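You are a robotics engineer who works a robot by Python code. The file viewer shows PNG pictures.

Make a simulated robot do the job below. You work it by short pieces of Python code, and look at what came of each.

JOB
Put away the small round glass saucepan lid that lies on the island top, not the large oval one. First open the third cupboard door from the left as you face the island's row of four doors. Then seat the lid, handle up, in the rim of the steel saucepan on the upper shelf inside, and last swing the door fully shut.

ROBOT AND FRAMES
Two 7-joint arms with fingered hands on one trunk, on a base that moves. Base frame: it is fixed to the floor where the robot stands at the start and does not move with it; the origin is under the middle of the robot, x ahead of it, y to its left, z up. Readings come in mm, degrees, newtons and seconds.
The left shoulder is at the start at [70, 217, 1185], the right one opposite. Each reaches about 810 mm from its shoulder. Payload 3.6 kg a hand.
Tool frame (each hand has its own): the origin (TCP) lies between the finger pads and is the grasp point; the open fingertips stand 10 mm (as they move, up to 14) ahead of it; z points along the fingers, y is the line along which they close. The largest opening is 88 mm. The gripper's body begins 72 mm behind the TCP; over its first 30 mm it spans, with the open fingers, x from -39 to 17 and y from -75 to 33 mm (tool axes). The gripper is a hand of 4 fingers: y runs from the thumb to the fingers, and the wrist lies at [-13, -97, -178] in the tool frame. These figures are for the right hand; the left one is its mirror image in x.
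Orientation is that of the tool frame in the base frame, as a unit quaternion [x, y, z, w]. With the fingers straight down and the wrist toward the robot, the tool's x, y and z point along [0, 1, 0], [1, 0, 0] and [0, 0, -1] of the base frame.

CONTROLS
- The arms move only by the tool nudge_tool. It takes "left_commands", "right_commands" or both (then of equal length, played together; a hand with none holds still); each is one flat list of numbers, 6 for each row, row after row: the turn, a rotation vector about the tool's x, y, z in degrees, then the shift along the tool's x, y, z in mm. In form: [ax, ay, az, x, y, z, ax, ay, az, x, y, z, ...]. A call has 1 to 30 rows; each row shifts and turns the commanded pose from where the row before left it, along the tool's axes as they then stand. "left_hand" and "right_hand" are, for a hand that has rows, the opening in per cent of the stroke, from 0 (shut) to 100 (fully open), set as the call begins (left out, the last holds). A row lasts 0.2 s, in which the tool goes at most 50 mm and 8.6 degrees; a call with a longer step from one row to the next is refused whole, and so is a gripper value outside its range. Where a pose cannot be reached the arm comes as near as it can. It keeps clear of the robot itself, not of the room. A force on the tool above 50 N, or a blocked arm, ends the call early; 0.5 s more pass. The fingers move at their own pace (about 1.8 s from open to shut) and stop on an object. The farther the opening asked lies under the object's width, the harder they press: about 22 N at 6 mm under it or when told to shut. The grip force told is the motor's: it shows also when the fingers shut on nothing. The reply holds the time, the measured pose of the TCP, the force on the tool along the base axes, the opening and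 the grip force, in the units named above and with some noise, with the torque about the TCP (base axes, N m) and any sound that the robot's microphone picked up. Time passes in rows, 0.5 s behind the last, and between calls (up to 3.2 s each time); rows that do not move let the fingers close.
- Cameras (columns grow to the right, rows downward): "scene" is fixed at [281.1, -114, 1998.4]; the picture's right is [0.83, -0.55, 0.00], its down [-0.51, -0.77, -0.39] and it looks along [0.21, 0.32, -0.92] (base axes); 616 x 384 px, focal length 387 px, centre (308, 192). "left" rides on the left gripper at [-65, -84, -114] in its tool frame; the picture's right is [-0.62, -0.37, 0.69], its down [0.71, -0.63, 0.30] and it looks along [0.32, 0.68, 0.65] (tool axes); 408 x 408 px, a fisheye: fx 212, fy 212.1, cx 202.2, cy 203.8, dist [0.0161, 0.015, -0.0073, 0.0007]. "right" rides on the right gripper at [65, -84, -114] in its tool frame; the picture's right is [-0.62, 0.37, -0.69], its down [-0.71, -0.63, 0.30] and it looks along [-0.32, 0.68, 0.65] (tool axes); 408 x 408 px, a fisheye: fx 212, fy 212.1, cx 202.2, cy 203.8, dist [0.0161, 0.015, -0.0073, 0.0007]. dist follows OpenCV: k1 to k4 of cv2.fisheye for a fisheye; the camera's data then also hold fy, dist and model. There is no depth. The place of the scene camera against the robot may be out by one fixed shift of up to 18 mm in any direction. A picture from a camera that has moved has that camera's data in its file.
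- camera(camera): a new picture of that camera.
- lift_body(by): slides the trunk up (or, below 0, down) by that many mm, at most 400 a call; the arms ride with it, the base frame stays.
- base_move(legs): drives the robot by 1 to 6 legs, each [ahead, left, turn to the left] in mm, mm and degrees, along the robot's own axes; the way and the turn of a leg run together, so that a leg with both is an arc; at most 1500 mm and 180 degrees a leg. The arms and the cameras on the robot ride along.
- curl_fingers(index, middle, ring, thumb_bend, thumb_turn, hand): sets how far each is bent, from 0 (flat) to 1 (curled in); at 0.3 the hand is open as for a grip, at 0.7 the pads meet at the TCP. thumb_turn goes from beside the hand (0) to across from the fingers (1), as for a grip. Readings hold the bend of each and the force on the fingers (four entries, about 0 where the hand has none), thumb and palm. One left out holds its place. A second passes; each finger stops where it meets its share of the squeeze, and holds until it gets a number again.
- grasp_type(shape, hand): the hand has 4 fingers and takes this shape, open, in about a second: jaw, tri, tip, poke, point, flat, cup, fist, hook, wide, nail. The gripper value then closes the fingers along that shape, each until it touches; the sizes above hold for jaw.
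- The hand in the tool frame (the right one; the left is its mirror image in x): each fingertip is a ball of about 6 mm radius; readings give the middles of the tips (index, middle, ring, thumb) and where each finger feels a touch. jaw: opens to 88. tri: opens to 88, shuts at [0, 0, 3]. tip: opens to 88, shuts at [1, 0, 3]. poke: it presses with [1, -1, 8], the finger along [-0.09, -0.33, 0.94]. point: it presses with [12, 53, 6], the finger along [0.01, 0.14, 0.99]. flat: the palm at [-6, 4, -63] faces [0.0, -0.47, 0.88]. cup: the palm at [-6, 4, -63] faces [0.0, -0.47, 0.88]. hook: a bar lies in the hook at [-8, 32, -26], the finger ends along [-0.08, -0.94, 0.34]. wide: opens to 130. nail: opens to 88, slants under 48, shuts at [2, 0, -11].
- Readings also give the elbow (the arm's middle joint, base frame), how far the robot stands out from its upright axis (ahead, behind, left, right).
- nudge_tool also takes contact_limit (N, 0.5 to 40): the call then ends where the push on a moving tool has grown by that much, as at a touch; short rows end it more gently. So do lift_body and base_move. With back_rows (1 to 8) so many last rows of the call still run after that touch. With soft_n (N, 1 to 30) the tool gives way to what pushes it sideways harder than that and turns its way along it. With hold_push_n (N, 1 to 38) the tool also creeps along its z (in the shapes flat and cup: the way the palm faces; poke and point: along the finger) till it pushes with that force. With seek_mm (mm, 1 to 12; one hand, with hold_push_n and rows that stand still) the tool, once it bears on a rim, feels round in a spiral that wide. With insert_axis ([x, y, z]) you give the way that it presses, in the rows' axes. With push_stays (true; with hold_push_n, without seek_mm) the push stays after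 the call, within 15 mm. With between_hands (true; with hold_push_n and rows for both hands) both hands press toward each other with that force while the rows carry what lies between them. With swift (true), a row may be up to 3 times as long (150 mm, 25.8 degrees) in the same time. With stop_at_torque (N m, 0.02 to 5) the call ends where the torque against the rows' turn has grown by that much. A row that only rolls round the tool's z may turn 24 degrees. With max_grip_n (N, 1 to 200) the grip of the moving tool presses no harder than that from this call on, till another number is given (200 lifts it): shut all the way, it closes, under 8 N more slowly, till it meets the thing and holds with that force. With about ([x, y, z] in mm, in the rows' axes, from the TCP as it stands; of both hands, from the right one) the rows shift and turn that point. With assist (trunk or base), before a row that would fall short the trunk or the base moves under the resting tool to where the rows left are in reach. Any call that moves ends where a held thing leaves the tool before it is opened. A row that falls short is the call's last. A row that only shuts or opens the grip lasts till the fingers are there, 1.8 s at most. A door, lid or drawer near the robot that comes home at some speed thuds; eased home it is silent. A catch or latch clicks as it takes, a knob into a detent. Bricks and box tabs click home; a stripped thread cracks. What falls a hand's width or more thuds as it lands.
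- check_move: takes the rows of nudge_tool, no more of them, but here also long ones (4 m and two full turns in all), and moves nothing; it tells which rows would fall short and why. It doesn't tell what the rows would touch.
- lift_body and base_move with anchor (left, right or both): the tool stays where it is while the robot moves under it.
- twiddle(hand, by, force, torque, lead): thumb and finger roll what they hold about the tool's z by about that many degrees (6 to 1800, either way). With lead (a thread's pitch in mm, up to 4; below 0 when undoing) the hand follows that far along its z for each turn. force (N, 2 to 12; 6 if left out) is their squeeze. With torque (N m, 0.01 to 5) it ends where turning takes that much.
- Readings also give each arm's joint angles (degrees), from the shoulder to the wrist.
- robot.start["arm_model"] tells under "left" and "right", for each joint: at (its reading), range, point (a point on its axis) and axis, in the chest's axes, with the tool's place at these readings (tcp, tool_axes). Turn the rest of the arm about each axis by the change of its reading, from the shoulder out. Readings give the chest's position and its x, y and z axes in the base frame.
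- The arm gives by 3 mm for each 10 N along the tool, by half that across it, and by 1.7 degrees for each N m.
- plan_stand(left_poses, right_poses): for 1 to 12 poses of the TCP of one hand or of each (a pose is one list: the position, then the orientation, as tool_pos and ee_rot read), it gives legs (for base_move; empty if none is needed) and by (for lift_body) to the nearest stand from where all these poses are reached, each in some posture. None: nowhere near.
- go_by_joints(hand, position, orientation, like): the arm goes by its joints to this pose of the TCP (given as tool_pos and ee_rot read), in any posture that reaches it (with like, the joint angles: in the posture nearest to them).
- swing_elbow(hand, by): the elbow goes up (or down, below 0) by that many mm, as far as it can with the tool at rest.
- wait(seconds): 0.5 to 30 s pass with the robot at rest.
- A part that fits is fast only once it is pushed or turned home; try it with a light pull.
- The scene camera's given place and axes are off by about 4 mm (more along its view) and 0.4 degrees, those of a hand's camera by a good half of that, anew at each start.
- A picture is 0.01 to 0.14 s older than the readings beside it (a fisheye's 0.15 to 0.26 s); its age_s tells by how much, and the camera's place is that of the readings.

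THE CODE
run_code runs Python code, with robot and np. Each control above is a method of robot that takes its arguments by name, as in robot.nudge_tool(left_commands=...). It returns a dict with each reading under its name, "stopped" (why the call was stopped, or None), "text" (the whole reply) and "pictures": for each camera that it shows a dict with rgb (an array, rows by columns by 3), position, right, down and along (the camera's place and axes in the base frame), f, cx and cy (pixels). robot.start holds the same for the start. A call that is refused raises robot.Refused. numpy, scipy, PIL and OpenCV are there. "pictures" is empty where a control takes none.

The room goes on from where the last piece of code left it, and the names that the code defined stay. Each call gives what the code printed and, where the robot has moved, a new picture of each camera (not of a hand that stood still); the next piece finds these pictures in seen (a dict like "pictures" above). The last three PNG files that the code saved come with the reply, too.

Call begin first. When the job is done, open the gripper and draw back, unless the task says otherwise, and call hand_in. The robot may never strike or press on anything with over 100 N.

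Request:
begin()

```text
The code runs in /workdir/runs/start0.
clock: 0.0
left_tool_pos: [445.1, 381.4, 1272.2]
left_ee_rot: [0.707, 0.707, 0.0, 0.0]
left_wrist_force: [-0.7, -0.3, -0.7]
left_moment: [0.02, 0.0, -0.01]
left_gripper_width: 87.8
left_grip_force: 0.0
left_shape: jaw
left_bend: [0.3, 0.3, 0.3, 0.3, 0.97]
left_finger forces: [0.1, 0.1, 0.1, 0.0, 0.1, 0.0]
left_fingertips: [[-4.5, 48.8, 2.7], [8.1, 49.0, 3.0], [22.9, 50.0, 0.0], [-0.2, -49.7, 1.5]]
left_joint angles: [11.9, 110.6, 21.1, 102.6, 107.2, -80.9, 19.3]
left_elbow: [74.9, 473.5, 1299.1]
right_tool_pos: [535.7, -109.8, 1264.7]
right_ee_rot: [0.707, 0.708, 0.0, -0.001]
right_wrist_force: [0.2, -0.8, -0.8]
right_moment: [0.0, 0.01, -0.01]
right_gripper_width: 87.4
right_grip_force: 0.1
right_shape: jaw
right_bend: [0.3, 0.3, 0.3, 0.3, 0.97]
right_finger forces: [0.1, 0.0, 0.0, 0.1, 0.1, 0.0]
right_fingertips: [[5.8, 48.7, 1.4], [-8.5, 49.7, 3.5], [-23.8, 50.1, -0.3], [-0.1, -49.1, 1.2]]
right_joint angles: [103.6, 34.1, -62.4, 92.3, -109.2, 103.8, -128.9]
right_elbow: [303.1, -348.8, 1251.0]
trunk travel left (down, up): [-675.0, 265.0]
robot x, y, heading: [1.9, 1.7, 0.2]
stands out: [599.0, 321.0, 544.0, 428.0]
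chest position: [-0.7, 0.0, 1185.0]
chest axes: [[1.0, 0.0, 0.0], [0.0, 1.0, 0.0], [0.0, 0.0, 1.0]]
at 0 s; pictures: scene, right, left
```

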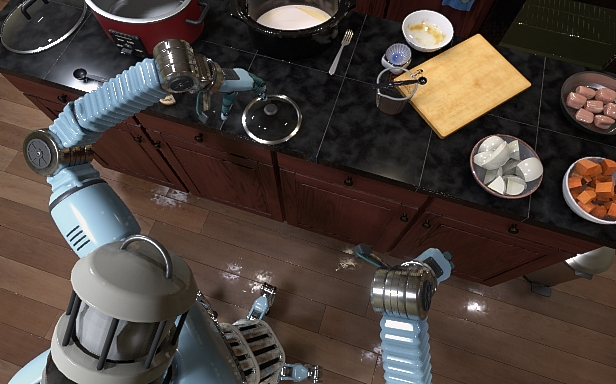

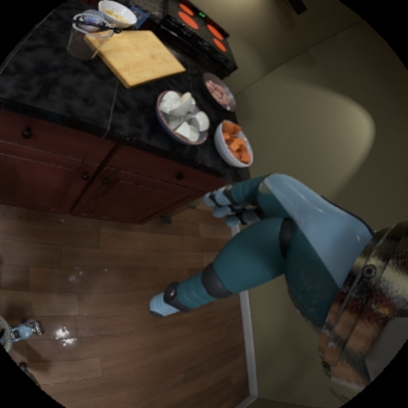

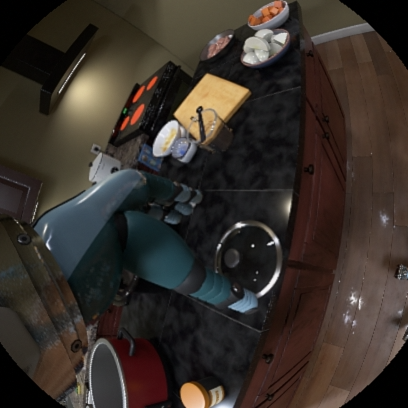

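```python
import cv2, json
from PIL import Image
print(robot.start.keys())
for k,v in robot.start['pictures'].items():
    print(k,{a:b for a,b in v.items() if a!='rgb'})
print(robot.start['arm_model'])
def save(p,name,s=2.5,box=None):
    im=p['rgb'] if isinstance(p,dict) else p
    if box is not None: im=im[box[1]:box[3],box[0]:box[2]]
    Image.fromarray(np.ascontiguousarray(im)).resize((int(im.shape[1]*s),int(im.shape[0]*s)),Image.LANCZOS).save(name)
def gam(im,g=0.6):
    return (255*(im/255.)**g).astype(np.uint8)
P=robot.start['pictures']
save(gam(P['scene']['rgb']),'a.png',2.5)
save(gam(P['left']['rgb']),'b.png',2.5)
save(gam(P['right']['rgb']),'c.png',2.5)
```

```text
dict_keys(['stopped', 'text', 'clock', 'left_tool_pos', 'left_ee_rot', 'left_wrist_force', 'left_moment', 'left_gripper_width', 'left_grip_force', 'left_shape', 'left_bend', 'left_finger forces', 'left_fingertips', 'left_joint angles', 'left_elbow', 'right_tool_pos', 'right_ee_rot', 'right_wrist_force', 'right_moment', 'right_gripper_width', 'right_grip_force', 'right_shape', 'right_bend', 'right_finger forces', 'right_fingertips', 'right_joint angles', 'right_elbow', 'trunk travel left (down, up)', 'robot x, y, heading', 'stands out', 'chest position', 'chest axes', 'pictures', 'arm_model'])
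scene {'position': array([ 281.1, -114. , 1998.4]), 'right': array([ 0.835 , -0.5502,  0.    ]), 'down': array([-0.5077, -0.7704, -0.3858]), 'along': array([ 0.2123,  0.3221, -0.9226]), 'f': 387.3, 'cx': 308.0, 'cy': 192.0, 'age_s': 0.039}
right {'position': array([ 452.6,  -45.3, 1377.5]), 'right': array([ 0.3688, -0.6207,  0.6919]), 'down': array([-0.6307, -0.7139, -0.3041]), 'along': array([ 0.6827, -0.3243, -0.6548]), 'f': 212.0, 'cx': 202.2, 'cy': 203.8, 'fy': 212.1, 'dist': array([ 0.0161,  0.015 , -0.0073,  0.0007]), 'model': 'fisheye', 'age_s': 0.208}
left {'position': array([ 361. ,  316. , 1384.8]), 'right': array([-0.3684, -0.6199, -0.6928]), 'down': array([-0.6296,  0.7146, -0.3047]), 'along': array([ 0.684 ,  0.324 , -0.6535]), 'f': 212.0, 'cx': 202.2, 'cy': 203.8, 'fy': 212.1, 'dist': array([ 0.0161,  0.015 , -0.0073,  0.0007]), 'model': 'fisheye', 'age_s': 0.221}
{'left': {'at': [11.94, 110.63, 21.08, 102.57, 107.23, -80.93, 19.33], 'range': [[-66.0, 170.0], [-23.0, 147.0], [-147.0, 147.0], [2.0, 144.0], [-164.0, 164.0], [-115.0, 115.0], [-172.0, 172.0]], 'point': [[70.0, 149.2, 0.0], [70.0, 217.2, 0.0], [63.9, 295.0, 28.7], [74.4, 472.9, 110.8], [164.3, 465.0, 168.8], [348.4, 393.1, 264.3], [381.5, 393.1, 220.3]], 'axis': [[0.0, -1.0, 0.0], [0.9784, 0.0, 0.2069], [0.0729, -0.9359, -0.3446], [0.5326, 0.3287, -0.7799], [-0.8389, 0.3274, -0.4349], [-0.2651, -0.9435, -0.1989], [-0.6017, 0.0007, 0.7987]], 'slides': [False, False, False, False, False, False, False], 'tcp': [445.3, 380.4, 86.4], 'tool_axes': [[0.0008, 1.0, -0.0003], [1.0, -0.0008, -0.0001], [-0.0001, -0.0003, -1.0]]}, 'right': {'at': [103.56, 34.08, -62.43, 92.27, -109.15, 103.82, -128.87], 'range': [[-66.0, 170.0], [-23.0, 147.0], [-147.0, 147.0], [2.0, 144.0], [-164.0, 164.0], [-115.0, 115.0],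 [-172.0, 172.0]], 'point': [[70.0, -149.1, 0.0], [70.0, -217.2, 0.0], [137.0, -263.8, 16.2], [304.1, -351.1, 70.4], [363.3, -288.5, 134.3], [438.4, -122.5, 256.9], [471.5, -122.4, 212.9]], 'axis': [[0.0, -1.0, 0.0], [0.2344, 0.0, -0.9721], [0.8052, -0.5603, 0.1942], [-0.4599, -0.3834, 0.8009], [0.342, 0.7559, 0.5582], [-0.6232, 0.6271, -0.4673], [0.6012, 0.0021, -0.7991]], 'slides': [False, False, False, False, False, False, False], 'tcp': [535.2, -109.6, 79.0], 'tool_axes': [[-0.0017, 1.0, 0.0013], [1.0, 0.0017, -0.0007], [-0.0007, 0.0013, -1.0]]}}
at 0 s; pictures: a.png, b.png, c.png
```

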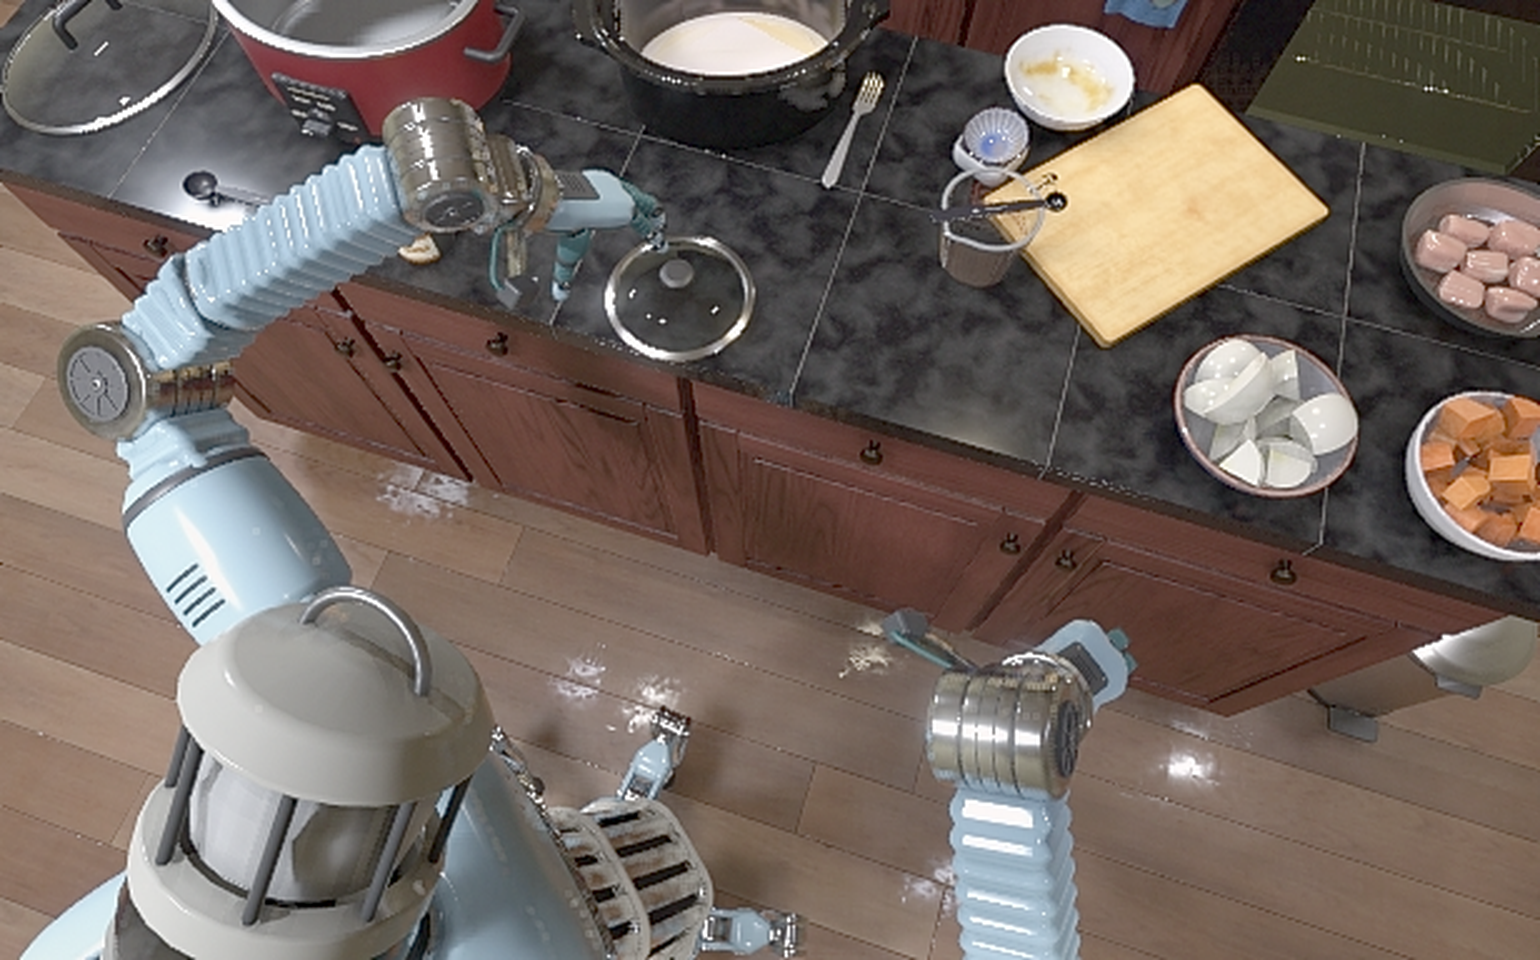

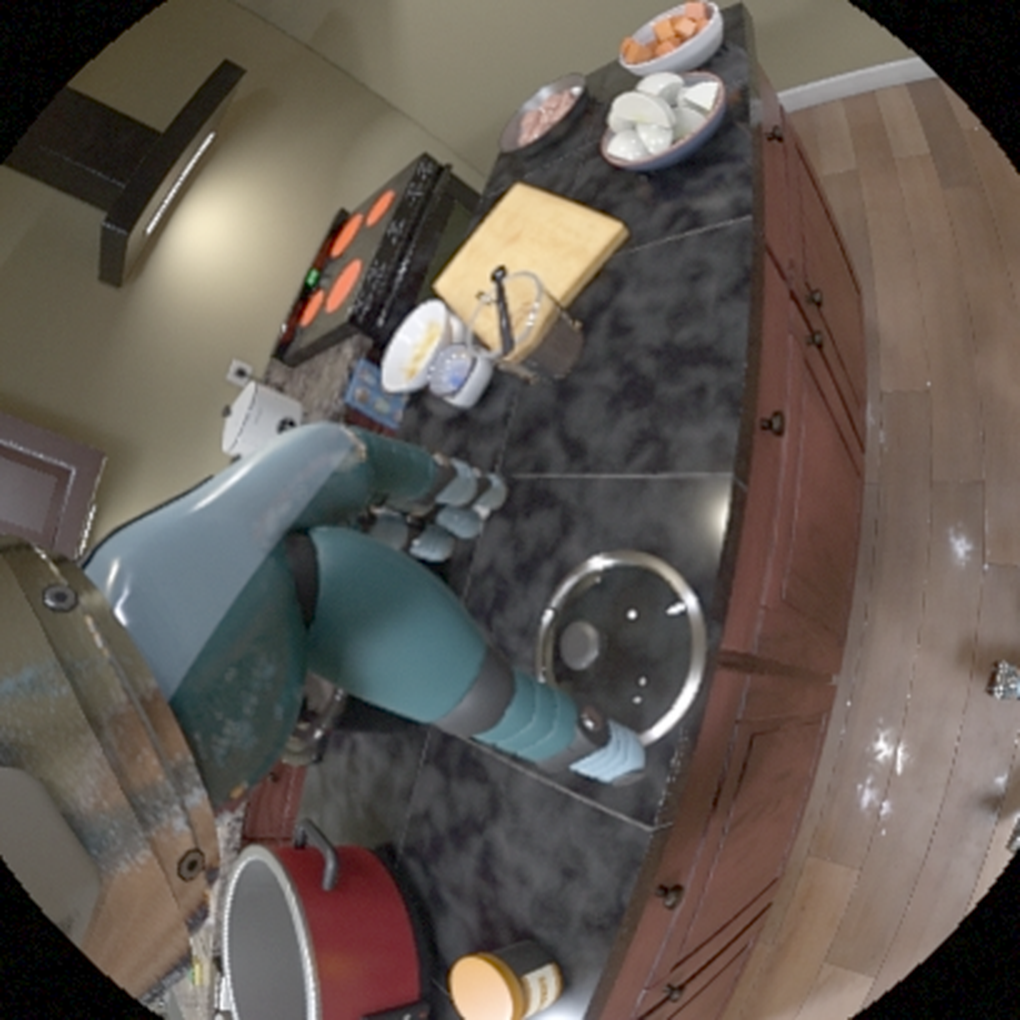

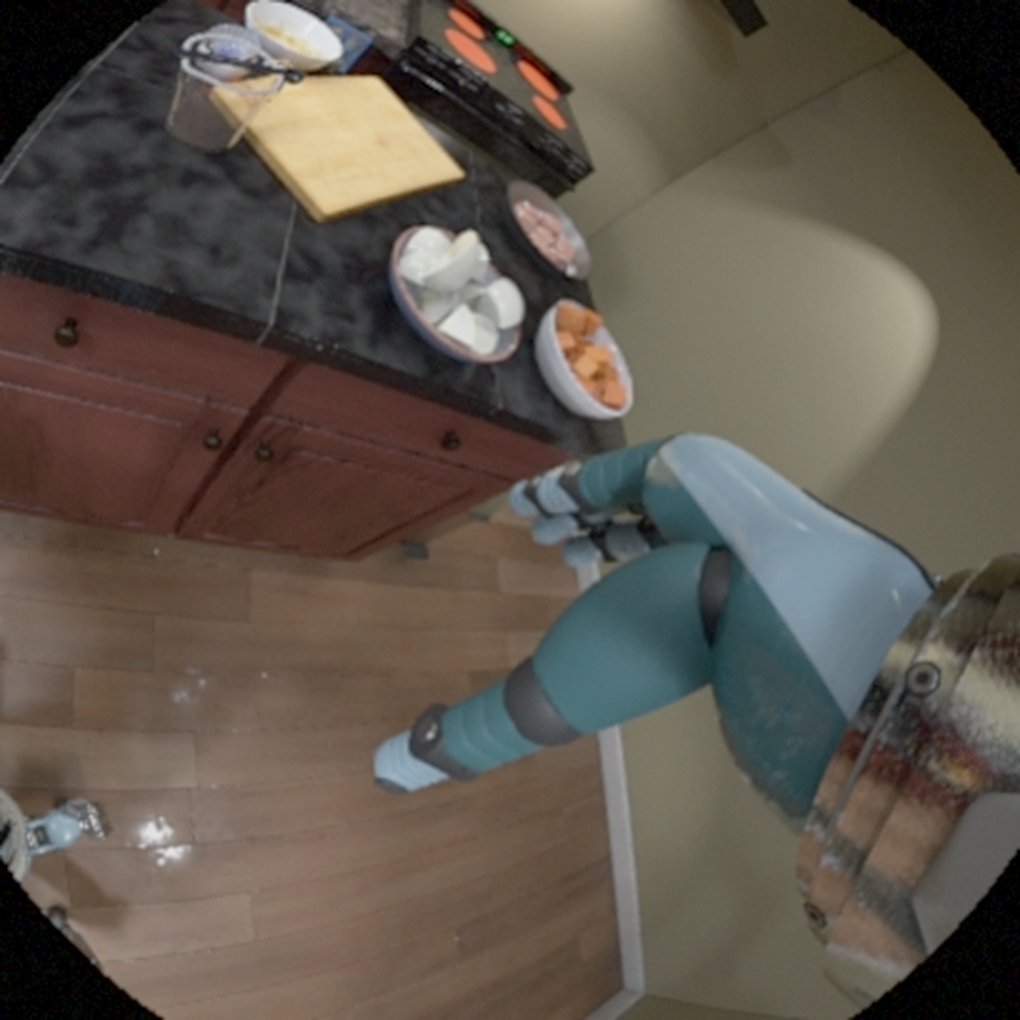

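```python
from scipy.spatial.transform import Rotation as Rot
np.set_printoptions(precision=1,suppress=True,linewidth=160)
def ray(p,u,v):
    if p.get('model')=='fisheye':
        x=(u-p['cx'])/p['f']; y=(v-p['cy'])/p['fy']; td=np.hypot(x,y); k=p['dist']; t=td
        for i in range(20):
            t=t-(t*(1+k[0]*t**2+k[1]*t**4+k[2]*t**6+k[3]*t**8)-td)/(1+3*k[0]*t**2+5*k[1]*t**4+7*k[2]*t**6+9*k[3]*t**8)
        c=np.array([np.sin(t)*x/max(td,1e-9),np.sin(t)*y/max(td,1e-9),np.cos(t)])
    else:
        c=np.array([(u-p['cx'])/p['f'],(v-p['cy'])/p['f'],1])
    d=c[0]*np.array(p['right'])+c[1]*np.array(p['down'])+c[2]*np.array(p['along'])
    return np.array(p['position'],float),d/np.linalg.norm(d)
def proj(p,X):
    X=np.atleast_2d(X)-p['position']
    x=X@p['right'];y=X@p['down'];z=X@p['along']
    if p.get('model')=='fisheye':
        r=np.hypot(x,y);t=np.arctan2(r,z);k=p['dist']
        td=t*(1+k[0]*t**2+k[1]*t**4+k[2]*t**6+k[3]*t**8)
        return np.stack([p['cx']+p['f']*td*x/np.maximum(r,1e-9),p['cy']+p['fy']*td*y/np.maximum(r,1e-9)],-1)
    return np.stack([p['cx']+p['f']*x/z,p['cy']+p['f']*y/z],-1)
def tri(*obs):
    A=np.zeros((3,3));b=np.zeros(3);rs=[]
    for p,u,v in obs:
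        o,d=ray(p,u,v);M=np.eye(3)-np.outer(d,d);A+=M;b+=M@o;rs.append((o,M))
    X=np.linalg.solve(A,b)
    return X,[round(float(np.linalg.norm(M@(X-o))),1) for o,M in rs]
def onz(p,u,v,z):
    o,d=ray(p,u,v);return o+d*(z-o[2])/d[2]
def U(u,v,s=2.5,o=(0,0)): return ((u+.5)/s-.5+o[0],(v+.5)/s-.5+o[1])
S,L,R=P['scene'],P['left'],P['right']
def T3(s=None,l=None,r=None):
    return tri(*[(p,*U(*x)) for p,x in ((S,s),(L,l),(R,r)) if x])
print('lid knob',T3((677,272),(579,645)))
print('drawer3 knob',T3((871,453),(770,423),(66,334)))
print('door3 knob',T3((1010,544),(814,339),(212,440)))
print('door4 knob',T3((1066,560),(814,297),(264,452)))
print('drawer4 knob',T3((1283,573),(773,134),(450,440)))
print('drawer2 knob',T3((496,344),(668,896)))
print('door2 knob',T3((392,361),(673,992)))
print('board corner',T3((1105,345),(629,233),(320,219)))
print('tile',T3((792,396),(732,476)))
print('tile',T3((1048,468),(752,217),(270,328)))
print('door3 bottom L',T3((716,558),(838,676)))
print('door3 bottom R',T3((968,629),(864,452),(176,533)))
print('door3 top L',T3((700,422),(748,652)))
```

```text
lid knob (array([ 548.7,  487.7, 1057.3]), [4.8, 4.8])
drawer3 knob (array([676.6, 239.5, 858. ]), [6.8, 5.3, 6.5])
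door3 knob (array([811.6,  68.3, 700.9]), [4.6, 4.8, 5.7])
door4 knob (array([861.1,   6.3, 702.2]), [4.2, 4.9, 6.2])
drawer4 knob (array([1003.4, -164.5,  860.3]), [3.2, 6.8, 4.3])
drawer2 knob (array([345.1, 630.5, 886.6]), [7.2, 7.2])
door2 knob (array([203.7, 834.2, 673.7]), [7.9, 7.9])
board corner (array([949. , 161.6, 982.8]), [5.0, 1.4, 3.8])
tile (array([592.8, 313.4, 992.7]), [0.5, 0.5])
tile (array([791.5,  76.2, 978.4]), [4.2, 3.6, 5.5])
door3 bottom L (array([519.4, 434.1, 208.5]), [4.4, 4.4])
door3 bottom R (array([846.5,  47.8, 189.7]), [8.8, 1.0, 9.7])
door3 top L (array([528.6, 436. , 792.8]), [3.5, 3.5])
at 0 s; pictures: none, as the robot has not moved
```

```python
TH=np.radians(39.7)
def setI(th):
    global TH,RI,nv,lv
    TH=th; nv=np.array([np.cos(TH),np.sin(TH),0]); lv=np.array([-np.sin(TH),np.cos(TH),0]); RI=np.stack([nv,lv,[0,0,1]],1)
setI(TH)
def toI(X): return np.asarray(X)@RI
def frI(X): return np.asarray(X,float)@RI.T
for q in [(622,990),(540,1015),(600,720),(580,580),(75,835),(105,825),(100,970)]:
    print('R',q,toI(onz(R,*U(*q),0)),onz(R,*U(*q),0))
for q in [(785,110),(930,75),(1000,680)]:
    print('L',q,toI(onz(L,*U(*q),0)))
for q in [(675,715),(800,935),(1350,730),(1460,690)]:
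    print('S',q,toI(onz(S,*U(*q),30)),onz(S,*U(*q),30))
for q in [(604,300),(756,295),(680,236),(680,361),(0,170),(500,315),(1048,472),(1540,600)]:
    print('S top',q,toI(onz(S,*U(*q),985)))
save(gam(S['rgb']),'a.png',8,(220,70,330,170))
save(gam(L['rgb']),'b.png',8,(195,205,305,315))
```

```text
R (622, 990) [-1178.5 -2132.7     0. ] [  455.5 -2393.6     0. ]
R (540, 1015) [-1003.4 -1625.6     0. ] [  266.4 -1891.7     0. ]
R (600, 720) [  110.2 -2184.4     0. ] [ 1480.1 -1610.3     0. ]
R (580, 580) [  727.  -2179.8     0. ] [ 1951.8 -1212.8     0. ]
R (75, 835) [   0.  -281.2    0. ] [ 179.6 -216.4    0. ]
R (105, 825) [  22.2 -355.8    0. ] [ 244.3 -259.5    0. ]
R (100, 970) [-337.5 -279.     0. ] [ -81.5 -430.3    0. ]
L (785, 110) [  926.1 -2220.1     0. ]
L (930, 75) [  263.8 -2208.6     0. ]
L (1000, 680) [317.  -44.3   0. ]
S (675, 715) [389.    7.6  30. ] [294.5 254.4  30. ]
S (800, 935) [  78.8 -343.3   30. ] [ 279.9 -213.8   30. ]
S (1350, 730) [  752.  -1286.7    30. ] [1400.5 -509.6   30. ]
S (1460, 690) [  897.7 -1493.8    30. ] [1644.9 -575.9   30. ]
S top (604, 300) [719.8 122.4 985. ]
S top (756, 295) [781.2 -54.4 985. ]
S top (680, 236) [837.4  64.  985. ]
S top (680, 361) [665.9   5.  985. ]
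S top (0, 170) [677.3 950.6 985. ]
S top (500, 315) [662.6 236.4 985. ]
S top (1048, 472) [ 651.1 -442.9  985. ]
S top (1540, 600) [ 657.  -978.6  985. ]
at 0 s; pictures: a.png, b.png
```

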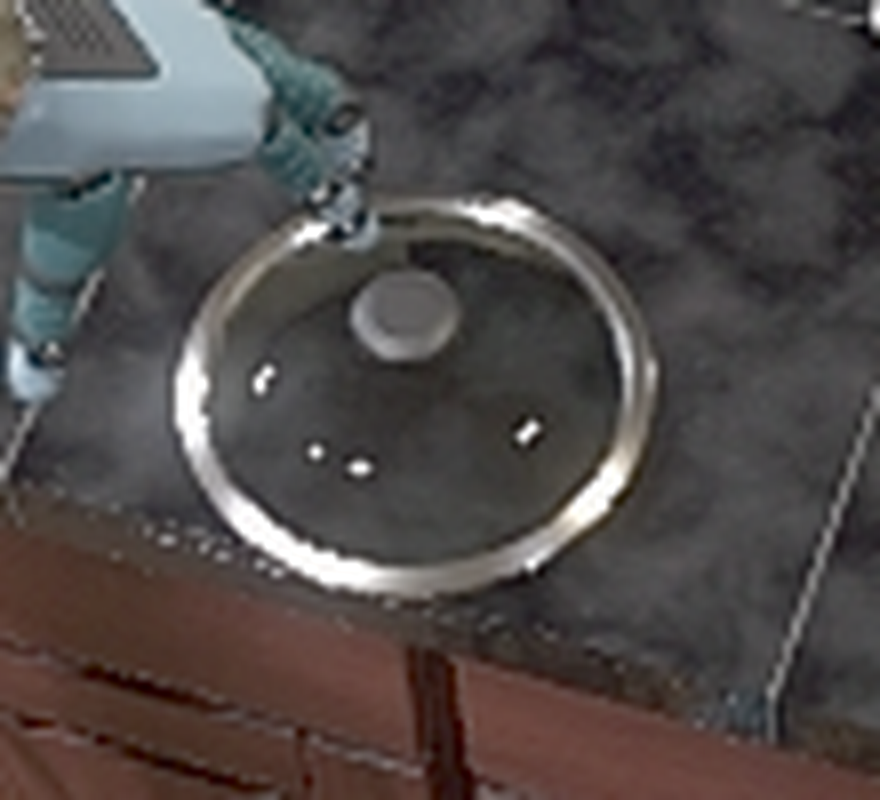

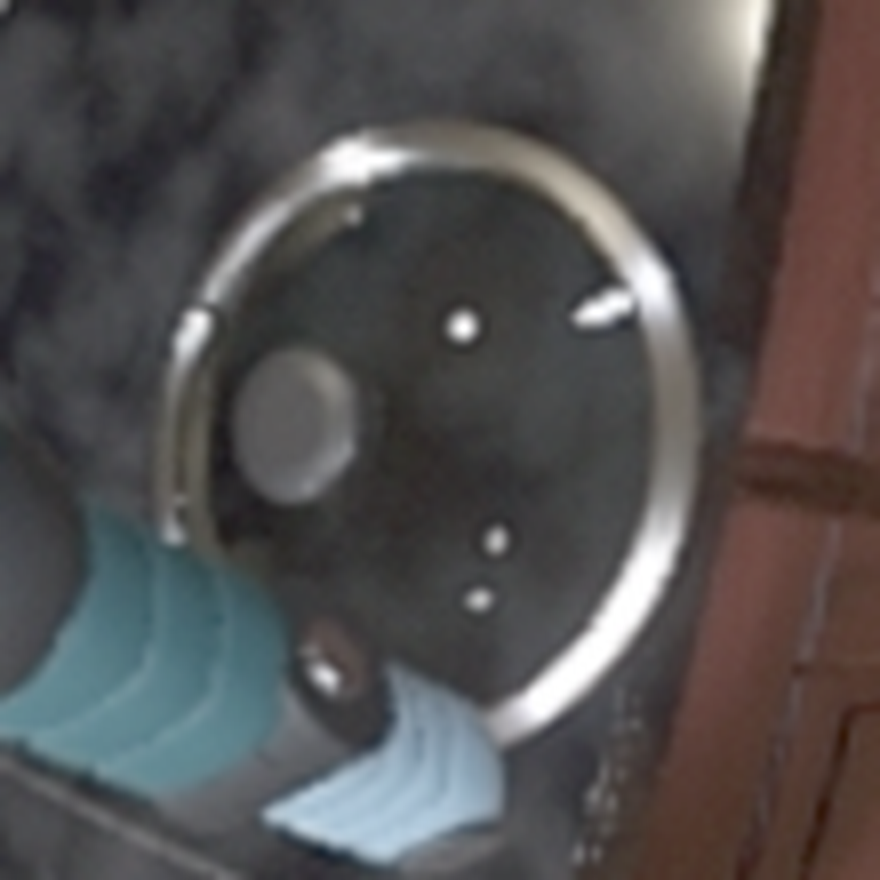

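```python
last=robot.start
def rec(r,show=True):
    global last
    last=r
    if show: st()
    return r
def pose(h,r=None):
    r=r or last
    return np.array(r[h+'_tool_pos'],float),Rot.from_quat(r[h+'_ee_rot']).as_matrix()
def st(hs=('left','right')):
    r=last
    print('t',r['clock'],'stopped',r['stopped'],'base',r.get('robot x, y, heading'),'chestI',toI(r['chest position']))
    for h in hs:
        p,M=pose(h); MI=RI.T@M
        print(' ',h,'I',toI(p),'x',np.round(MI[:,0],2).tolist(),'y',np.round(MI[:,1],2).tolist(),'z',np.round(MI[:,2],2).tolist(),'F',toI(r[h+'_wrist_force']),'w',r[h+'_gripper_width'],'g',r[h+'_grip_force'],'elb',toI(r[h+'_elbow']),'q',r[h+'_joint angles'])
d=frI([-60,-450,0])
r=rec(robot.base_move(legs=[[d[0],d[1],0],[0,0,39.7]]))
print(r['text'])
```

```text
t 10.6 stopped None base [243.0, -383.4, 39.5] chestI [ -61.1 -452.4 1186.3]
  left I [ 385.9  -74.8 1271.3] x [0.0, 1.0, 0.0] y [1.0, -0.0, 0.0] z [0.0, 0.0, -1.0] F [-0.4 -1.5  0.4] w 87.9 g 0.1 elb [  14.4   20.6 1297.2] q [11.8, 110.7, 21.1, 102.6, 107.3, -80.9, 19.3]
  right I [ 475.  -563.3 1264.5] x [0.0, 1.0, 0.0] y [1.0, -0.0, 0.0] z [0.0, 0.0, -1.0] F [ 0.2 -0.3  0.5] w 87.4 g 0.2 elb [ 242.4 -805.4 1257.3] q [103.6, 34.1, -62.4, 92.3, -109.1, 103.8, -128.9]
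clock: 10.6
left_tool_pos: [344.7, 188.9, 1271.3]
left_ee_rot: [0.426, 0.904, 0.0, 0.0]
left_wrist_force: [0.6, -1.4, 0.4]
left_moment: [0.05, -0.01, -0.02]
left_gripper_width: 87.9
left_grip_force: 0.1
left_shape: jaw
left_bend: [0.3, 0.3, 0.3, 0.3, 0.97]
left_finger forces: [0.1, 0.0, 0.2, 0.1, 0.0, 0.0]
left_fingertips: [[-4.5, 48.8, 2.7], [8.1, 49.0, 3.0], [22.9, 50.0, 0.0], [-0.2, -49.7, 1.5]]
left_joint angles: [11.8, 110.7, 21.1, 102.6, 107.3, -80.9, 19.3]
left_elbow: [-2.1, 25.0, 1297.2]
right_tool_pos: [725.3, -130.0, 1264.5]
right_ee_rot: [0.426, 0.905, 0.001, -0.001]
right_wrist_force: [0.3, -0.1, 0.5]
right_moment: [-0.02, 0.03, 0.0]
right_gripper_width: 87.4
right_grip_force: 0.2
right_shape: jaw
right_bend: [0.3, 0.3, 0.3, 0.3, 0.97]
right_finger forces: [0.1, 0.0, 0.0, 0.0, 0.0, 0.1]
right_fingertips: [[5.8, 48.7, 1.4], [-8.5, 49.7, 3.5], [-23.8, 50.1, -0.3], [-0.1, -49.1, 1.2]]
right_joint angles: [103.6, 34.1, -62.4, 92.3, -109.1, 103.8, -128.9]
right_elbow: [701.0, -464.8, 1257.3]
trunk travel left (down, up): [-675.0, 265.0]
robot x, y, heading: [243.0, -383.4, 39.5]
stands out: [599.0, 339.0, 543.0, 428.0]
chest position: [242.0, -387.1, 1186.3]
chest axes: [[0.771, 0.6368, 0.0], [-0.6368, 0.771, 0.0004], [0.0003, -0.0004, 1.0]]
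at 11 s; pictures: scene, right, left
```

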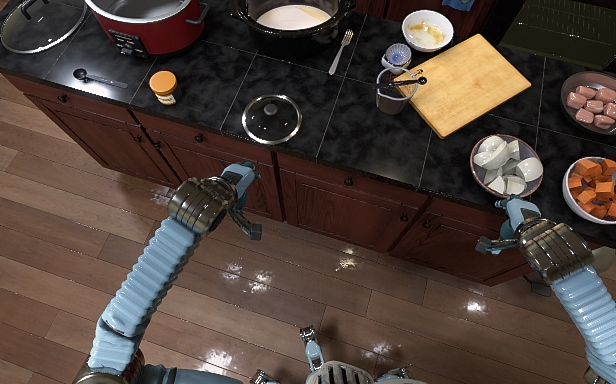

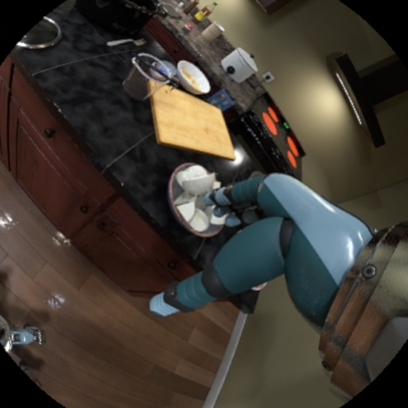

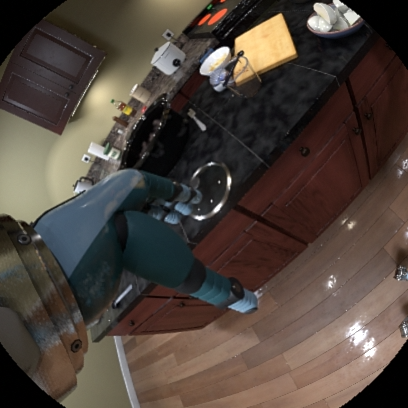

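```python
from scipy.optimize import least_squares
P1=dict(seen)
AM=robot.start['arm_model']
def fk(h,q,full=False):
    m=AM[h]; Rm=np.eye(3); t=np.zeros(3); pts=[];axs=[]
    for i in range(7):
        a=np.array(m['axis'][i]);a/=np.linalg.norm(a);p=np.array(m['point'][i])
        pts.append(Rm@p+t);axs.append(Rm@a)
        Ri=Rot.from_rotvec(a*np.radians(q[i]-m['at'][i])).as_matrix()
        t=t+Rm@(p-Ri@p); Rm=Rm@Ri
    P_=Rm@np.array(m['tcp'])+t; M=Rm@np.array(m['tool_axes']).T
    return (P_,M,np.array(pts),np.array(axs)) if full else (P_,M)
def chest(r=None):
    r=r or last
    return np.array(r['chest position']),np.array(r['chest axes']).T
for h in ('left','right'):
    c,C=chest(); p,M=fk(h,last[h+'_joint angles']); print(c+C@p,last[h+'_tool_pos'])
def ori(z,y):
    z=np.array(z,float);z/=np.linalg.norm(z);y=np.array(y,float);y-=z*(y@z);y/=np.linalg.norm(y)
    return np.stack([np.cross(y,z),y,z],1)
def rows_to(p0,M0,way,step=30,astep=6):
    rows=[]
    for p1,M1 in way:
        rv=Rot.from_matrix(M0.T@M1).as_rotvec()
        n=max(1,int(np.ceil(max(np.linalg.norm(p1-p0)/step,np.degrees(np.linalg.norm(rv))/astep)-1e-6)))
        dp=(p1-p0)/n; dR=Rot.from_rotvec(rv/n).as_matrix(); M=M0.copy()
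        for i in range(n):
            rows.append(list(np.degrees(rv/n))+list(M.T@dp)); M=M@dR
        p0,M0=p1,M1
    return rows
def W(pI,MI): return frI(pI),RI@MI
def poseI(h):
    p,M=pose(h);return toI(p),RI.T@M
def flat(rows): return [float(x) for r in rows for x in r]
def go(h,way,step=30,astep=6,hand=None,show=True,**kw):
    p0,M0=pose(h); rows=rows_to(p0,M0,[W(*w) for w in way],step,astep)
    for i in range(0,len(rows),30):
        a={h+'_commands':flat(rows[i:i+30])}
        if hand is not None:a[h+'_hand']=hand
        r=rec(robot.nudge_tool(**a,**kw),False)
        if r['stopped']:break
    if show: st([h])
    return r
def chk(h,way,step=50,astep=8):
    p0,M0=pose(h); rows=rows_to(p0,M0,[W(*w) for w in way],step,astep)
    if len(rows)>30: rows=rows_to(p0,M0,[W(*w) for w in way],1000,180)
    print(robot.check_move(**{h+'_commands':flat(rows)})['text'])
def ik(h,pI,MI,q0,cI=None,head=None,w=0.02):
    c,C=chest()
    if cI is not None: c=frI(cI)
    if head is not None: C=Rot.from_euler('z',TH+np.radians(head)).as_matrix()
    p,M=W(pI,MI); pt=C.T@(p-c); Mt=C.T@M; rg=np.array(AM[h]['range'])
    q0=np.clip(q0,rg[:,0]+3.1,rg[:,1]-3.1)
    def f(q):
        a,B=fk(h,q); return np.r_[a-pt,300*Rot.from_matrix(Mt.T@B).as_rotvec(),w*(q-q0)]
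    s=least_squares(f,q0,bounds=(rg[:,0]+3,rg[:,1]-3),max_nfev=60)
    pts=fk(h,s.x,True)[2]
    return s.x,np.linalg.norm(s.fun[:6]),toI(c+pts@C.T)
def Rz(a): return Rot.from_euler('z',a,degrees=True).as_matrix()
HG=np.array([685,0,0.]); K0=np.array([660,-465,701.])
for name,M0 in (('yup',ori([1,0,0],[0,0,1])),('yup20',ori([1,0,-.36],[0,0,1])),('yleft',ori([1,0,0],[0,1,0])),('yleft20',ori([1,0,-.36],[0,1,0]))):
    q=np.array([20,40,0,90,0,0,0.])
    print(name)
    for a in (0,30,60,90,105):
        q,e,pts=ik('left',HG+Rz(-a)@(K0-HG),Rz(-a)@M0,q,cI=[-61,-452,885]); print(a,q,round(e,1),pts[3],pts[5])
```

```text
[ 343.5  189.4 1272.2] [344.7, 188.9, 1271.3]
[ 724.2 -130.9 1265.7] [725.3, -130.0, 1264.5]
yup
0 [ 39.9 -20.   -8.   33.7  11.3  54.  -26.3] 0.0 [ 197.7 -334.   704.9] [ 482.  -452.3  604.1]
30 [ -8.1  23.6 -25.1 109.4  17.6  35.8  -0.3] 0.0 [  -0.8 -135.4  625. ] [ 283.1 -290.3  604. ]
60 [-18.2  91.6 -39.6 112.8  42.5  91.3  13.7] 0.0 [ 28.2  42.6 867.8] [191.7 -50.5 604. ]
90 [-26.9  47.9  29.7  76.3   0.  112.   98.7] 72.9 [-46.5 -19.2 717.7] [210.9 159.7 635.4]
105 [ -6.3  42.5  37.3  64.5   0.  112.  132.5] 177.4 [ 11.9 -34.7 691.2] [232.2 200.6 659. ]
yup20
0 [ 41.6   1.7 -49.7  62.2 -82.8 -43.9 107.2] 0.0 [ 207.8 -249.6  689.8] [ 459.8 -452.4  670. ]
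30 [ 18.   56.2 -55.9 123.9 -85.4 -36.4 127.1] 0.0 [ 79.4 -18.3 724.3] [ 263.8 -279.2  670. ]
60 [ -55.4  144.   -29.6  124.3 -107.6 -112.   169. ] 17.8 [202.1 -60.9 986.7] [168.9 -40.1 665. ]
90 [ -47.7  131.   -45.8   96.8 -149.  -112.   169. ] 161.0 [146.6 -12.5 982. ] [165.2 133.1 693.1]
105 [ -53.   132.4  -43.2   79.9 -161.  -112.   169. ] 238.4 [160.2 -17.1 971.7] [217.5 189.9 729. ]
yleft
0 [ 66.3 -20.  -85.3  23.  157.1  81.6  15.4] 6.6 [ 239.6 -357.6  786.5] [ 476.9 -556.5  690.9]
30 [  62.1   41.5 -103.3  125.2  145.4   97.2   12.2] 0.0 [207.  -73.2 773.2] [ 228.3 -385.2  688.4]
60 [ 29.8 111.3 -95.1 141.   77.9  57.3  68.8] 6.3 [-28.6  33.9 947.5] [  99.6 -101.4  682.5]
90 [ 18.1 107.1 -82.4  81.6  35.4  95.7 125.7] 0.0 [ -2.9  38.4 937.6] [123.  202.8 688.4]
105 [-23.2  80.2  -2.1  41.2   0.1 112.  153. ] 54.2 [ 18.1  38.  829.5] [173.6 294.7 707.3]
yleft20
0 [ 64.3 -20.  -58.   29.5 -31.2 -81.9 169. ] 0.4 [ 242.9 -353.6  789.5] [ 488.1 -561.7  749.5]
30 [ 14.8  30.1 -51.1 131.2 -36.1 -82.1 141.3] 0.0 [  91.6 -115.8  646.9] [ 233.7 -388.4  749.4]
60 [-63.   17.7  31.9 141.  -59.5  27.5 169. ] 55.8 [-210.  -135.2  745.3] [106.8 -93.4 691.4]
90 [-55.6  47.2  60.1  90.1 -38.1  86.5 165.7] 0.0 [-121.7  -14.   777.3] [123.  196.6 749.3]
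105 [-63.   95.4  12.9  35.9  12.9 112.  130.6] 23.5 [ 52.1  40.2 874.6] [182.  313.9 759.5]
at 11 s; pictures: none, as the robot has not moved
```

```python
DOWN=ori([0,0,-1],[1,0,0])
go('right',[(np.array([380,-760,1265.]),DOWN)])
r=rec(robot.lift_body(by=-300))
def gj(h,pI,MI,like=None):
    p,M=W(pI,MI); kw={} if like is None else {'like':[float(x) for x in like]}
    r=rec(robot.go_by_joints(hand=h,position=[float(x) for x in p],orientation=[float(x) for x in Rot.from_matrix(M).as_quat()],**kw),False); st([h]); return r
MK=ori([1,0,-.15],[0,0,1])
q,e,pts=ik('left',[430,-400,720],MK,np.array([10,20,-20,100,10,30,0.])); print(q,e,pts)
r=gj('left',[430,-400,720],MK,q)
print(r['text'][:300])
```

```text
t 13.4 stopped None base [243.0, -383.4, 39.5] chestI [ -59.6 -452.2 1185.8]
  right I [ 378.7 -761.1 1265. ] x [-0.0, 1.0, 0.0] y [1.0, 0.0, -0.0] z [-0.0, 0.0, -1.0] F [-0.1  0.5  0.8] w 87.4 g 0.0 elb [ 100.6 -931.8 1219.6] q [100.6, 73.9, -53.5, 111.2, -92.6, 102.7, -145.3]
t 17.8 stopped None base [243.0, -383.4, 39.5] chestI [ -61.  -453.9  884.4]
  left I [386.4 -74.8 971.7] x [0.0, 1.0, 0.0] y [1.0, -0.0, 0.0] z [0.0, 0.0, -1.0] F [-0.2 -1.2  1. ] w 87.9 g 0.0 elb [ 14.1  18.3 995.2] q [11.6, 110.9, 21.5, 102.3, 107.5, -81.0, 19.2]
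  right I [ 378.8 -760.9  965.3] x [-0.0, 1.0, 0.0] y [1.0, 0.0, -0.0] z [-0.0, 0.0, -1.0] F [ 0.1  0.2 -0.5] w 87.4 g 0.1 elb [ 105.3 -931.2  922. ] q [102.6, 73.9, -55.4, 110.9, -92.2, 102.6, -145.3]
[-24.6 -14.8 -20.5 118.    3.2  22.7 -28.2] 0.008841706029692666 [[   9.3 -304.9  884.4]
 [   9.5 -236.9  884.4]
 [ -24.  -258.   811.3]
 [ -76.1 -317.4  631.7]
 [  26.1 -347.5  619.4]
 [ 239.7 -387.4  650.5]
 [ 288.1 -387.4  676.7]]
Traceback (most recent call last):
  File "code6", line 10, in <module>
    r=gj('left',[430,-400,720],MK,q)
  File "code6", line 7, in gj
    r=rec(robot.go_by_joints(hand=h,position=[float(x) for x in p],orientation=[float(x) for x in Rot.from_matrix(M).as_quat()],**kw),False); st([h]); return r
          ~~~~~~~~~~~~~~~~~~^^^^^^^^^^^^^^^^^^^^^^^^^^^^^^^^^^^^^^^^^^^^^^^^^^^^^^^^^^^^^^^^^^^^^^^^^^^^^^^^^^^^^^^^^^^^^^^^^^^^^^^^^
Refused: it found no way there; nothing moved
at 18 s; pictures: scene, right, left
```

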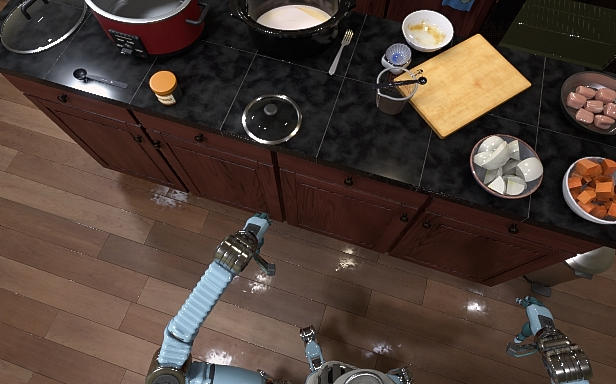

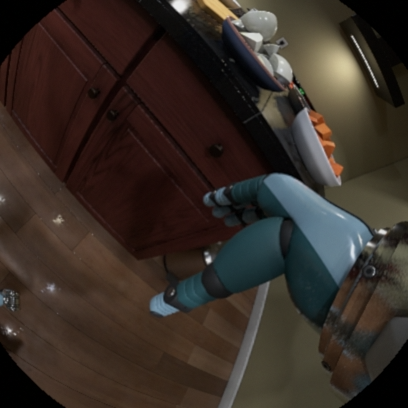

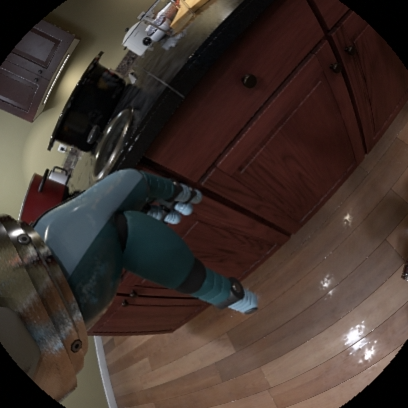

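```python
P2=dict(seen)
chk('left',[(np.array([430,-400,720.]),MK)])
for q0 in ([10,50,-60,100,50,50,0.],[10,50,-60,100,-90,-50,120.],[10,80,-30,100,150,-50,-100.]):
    q,e,pts=ik('left',[430,-330,740],MK,np.array(q0)); print(q,e,pts[3])
save(gam(seen['left']['rgb']),'a.png',2.5)
save(gam(seen['right']['rgb']),'b.png',2.5)
```

```text
left hand would fall short: row 5, 6, 7, 8, 9, 10, 11 (row 5: joint 4 at its end (1 is at the shoulder); short by 33.0 mm and 7.0 degrees; another posture of the arm reaches the last pose; with assist the robot looks for a place from which the rows are in reach)
left fingertips at the last pose, as now bent (base frame): [[596.0, -31.0, 768.0], [588.0, -19.0, 769.0], [577.0, -10.0, 769.0], [581.0, -37.0, 670.0]]
[  2.   42.8 -43.2 126.6  90.2  56.6 -75.9] 0.019084026900149622 [ 38.7 -63.2 668.4]
[  9.6  47.7 -51.2 126.6 -85.6 -63.  104.4] 0.005033876110547277 [ 61.7 -47.2 687. ]
[ -5.3  36.  -35.5 126.6  84.7  48.8 -75.5] 0.02989612218955735 [ 12.  -87.8 649. ]
at 18 s; pictures: scene, a.png, b.png
```

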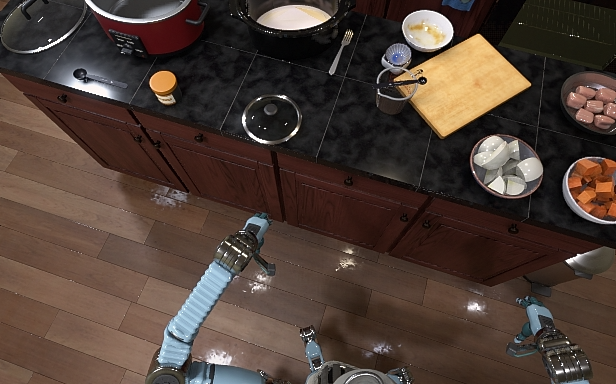

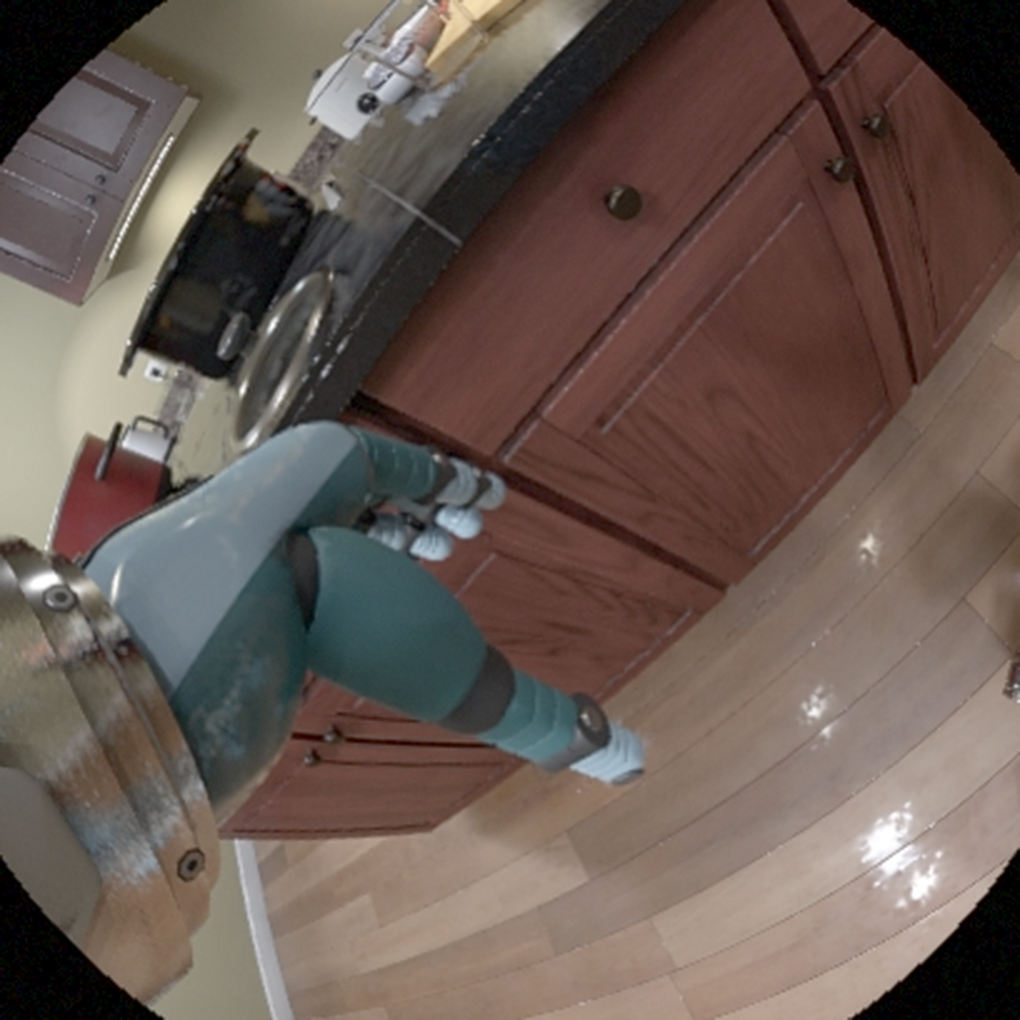

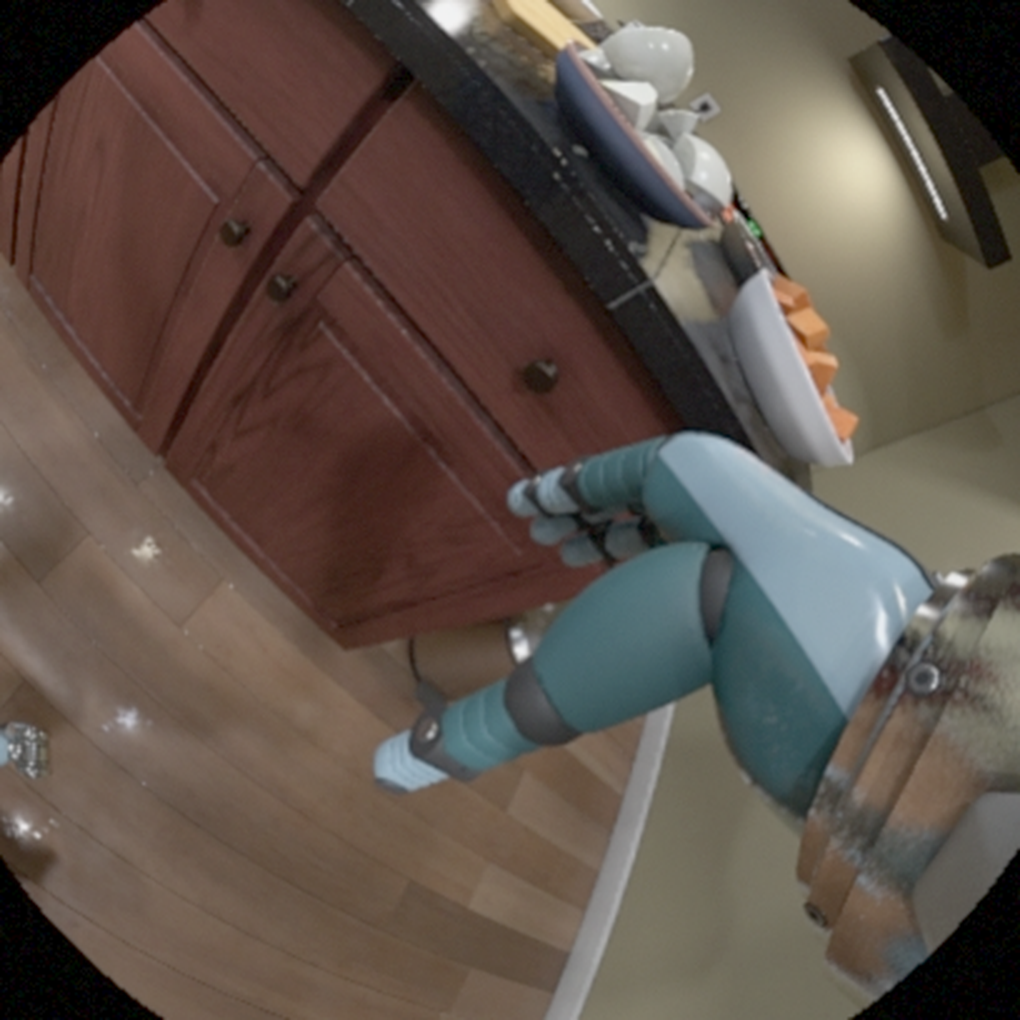

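```python
L2,R2=P2['left'],P2['right']
def TT(*o):
    X,e=tri(*[(p,*U(*x)) for p,x in o]); return toI(X),e
print('knob3',TT((L2,(842,168)),(R2,(232,232)),(L,(814,339)),(R,(212,440))))
print('knob4',TT((L2,(877,124)),(R2,(279,287)),(L,(814,297)),(R,(264,452))))
print('dr3',TT((L2,(623,203)),(L,(770,423)),(R,(66,334))))
print('dr4',TT((R2,(541,376)),(L,(773,134)),(R,(450,440))))
print('dr2',TT((L,(668,896)),(S,(496,344))))
print('d3 TL',TT((L2,(503,462)),(L,(748,652))))
print('d3 BL',TT((L2,(733,584)),(L,(838,676)),(R2,(14,272))))
print('d3 BR',TT((L2,(912,392)),(R2,(157,453)),(R,(176,533))))
print('d3 TR',TT((L2,(815,98)),(R2,(295,200))))
print('d4 BR',TT((R2,(345,648)),(R,(355,559))))
print('lid',TT((L2,(234,336)),(L,(579,645))))
MK=ori([1,0,-.15],[0,0,1])
for pI,q0 in (([480,-330,720],[5,35,-35,110,70,45,-60.]),([480,-250,700],[5,35,-35,110,70,45,-60.]),([480,-330,720],[10,45,-50,110,-90,-55,105.])):
    q,e,pts=ik('left',pI,MK,np.array(q0)); print(q,e,pts[3])
    try:
        r=gj('left',pI,MK,q); break
    except robot.Refused as ex: print(ex)
```

```text
knob3 (array([ 669.6, -472.3,  690.8]), [1.4, 4.5, 6.1, 2.0])
knob4 (array([ 668.8, -552.2,  691.7]), [1.5, 4.8, 6.0, 2.6])
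dr3 (array([ 676.2, -252.2,  852.1]), [1.0, 4.5, 4.3])
dr4 (array([ 671.5, -776.4,  852.1]), [3.3, 6.4, 3.5])
dr2 (array([668.3, 264.7, 886.6]), [7.2, 7.2])
d3 TL (array([700.5,  -1.3, 754.2]), [3.5, 3.5])
d3 BL (array([692.2,  -1.3, 134.7]), [4.9, 0.9, 5.8])
d3 BR (array([ 686.2, -505.6,  149.5]), [8.2, 7.2, 14.7])
d3 TR (array([ 692. , -501. ,  758.2]), [2.5, 2.5])
d4 BR (array([  689.4, -1018.7,   116.8]), [2.8, 2.8])
lid (array([ 746.8,   24.9, 1031.8]), [1.0, 1.0])
[  0.3  28.9 -33.4 114.9  80.3  43.4 -69.2] 0.0039684153617831714 [  35.6 -117.   634.2]
it found no way there; nothing moved
[ -4.5  41.5 -27.1 113.9  79.1  45.8 -54.2] 0.0025969684007906496 [ 18.8 -63.2 666.6]
it found no way there; nothing moved
[ 12.4  40.5 -48.  114.9 -88.3 -56.7 109.5] 0.0003715064145107415 [ 77.4 -73.4 669.1]
it found no way there; nothing moved
at 18 s; pictures: scene
```

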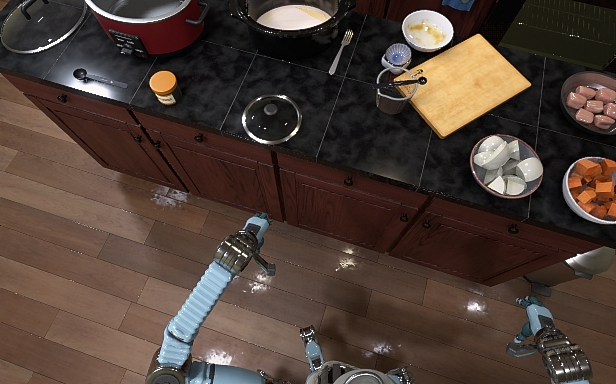

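```python
def pit(a,yaw=0): # a = degrees below horizontal, thumb under
    a=np.radians(a); return Rz(yaw)@ori([np.cos(a),0,-np.sin(a)],[np.sin(a),0,np.cos(a)])
way=[(np.array([470,-120,780.]),pit(70)),(np.array([520,-250,720.]),pit(35)),(np.array([540,-400,700.]),pit(10))]
chk('left',way)
```

```text
every row is in reach
left fingertips at the last pose, as now bent (base frame): [[681.0, 41.0, 748.0], [673.0, 52.0, 748.0], [662.0, 61.0, 749.0], [664.0, 33.0, 650.0]]
at 18 s; pictures: scene
```

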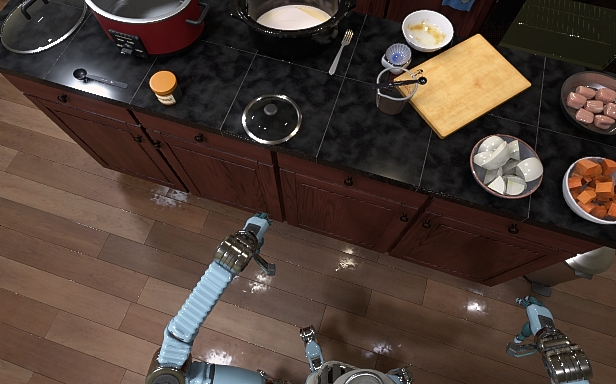

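```python
r=go('left',way)
A1=robot.camera(camera='left')['pictures']['left']
save(gam(A1['rgb']),'a.png',2.5)
```

```text
t 22.2 stopped None base [243.0, -383.4, 39.5] chestI [ -59.6 -452.2  883.9]
  left I [ 539.1 -399.4  698.7] x [-0.0, 1.0, -0.0] y [0.18, 0.0, 0.98] z [0.98, 0.0, -0.18] F [-0.7  0.4 -0.4] w 87.9 g 0.0 elb [  85.3 -196.9  620.9] q [10.8, 11.7, -36.4, 96.1, -107.0, -40.3, 111.4]
at 22 s; pictures: scene, left, a.png
```

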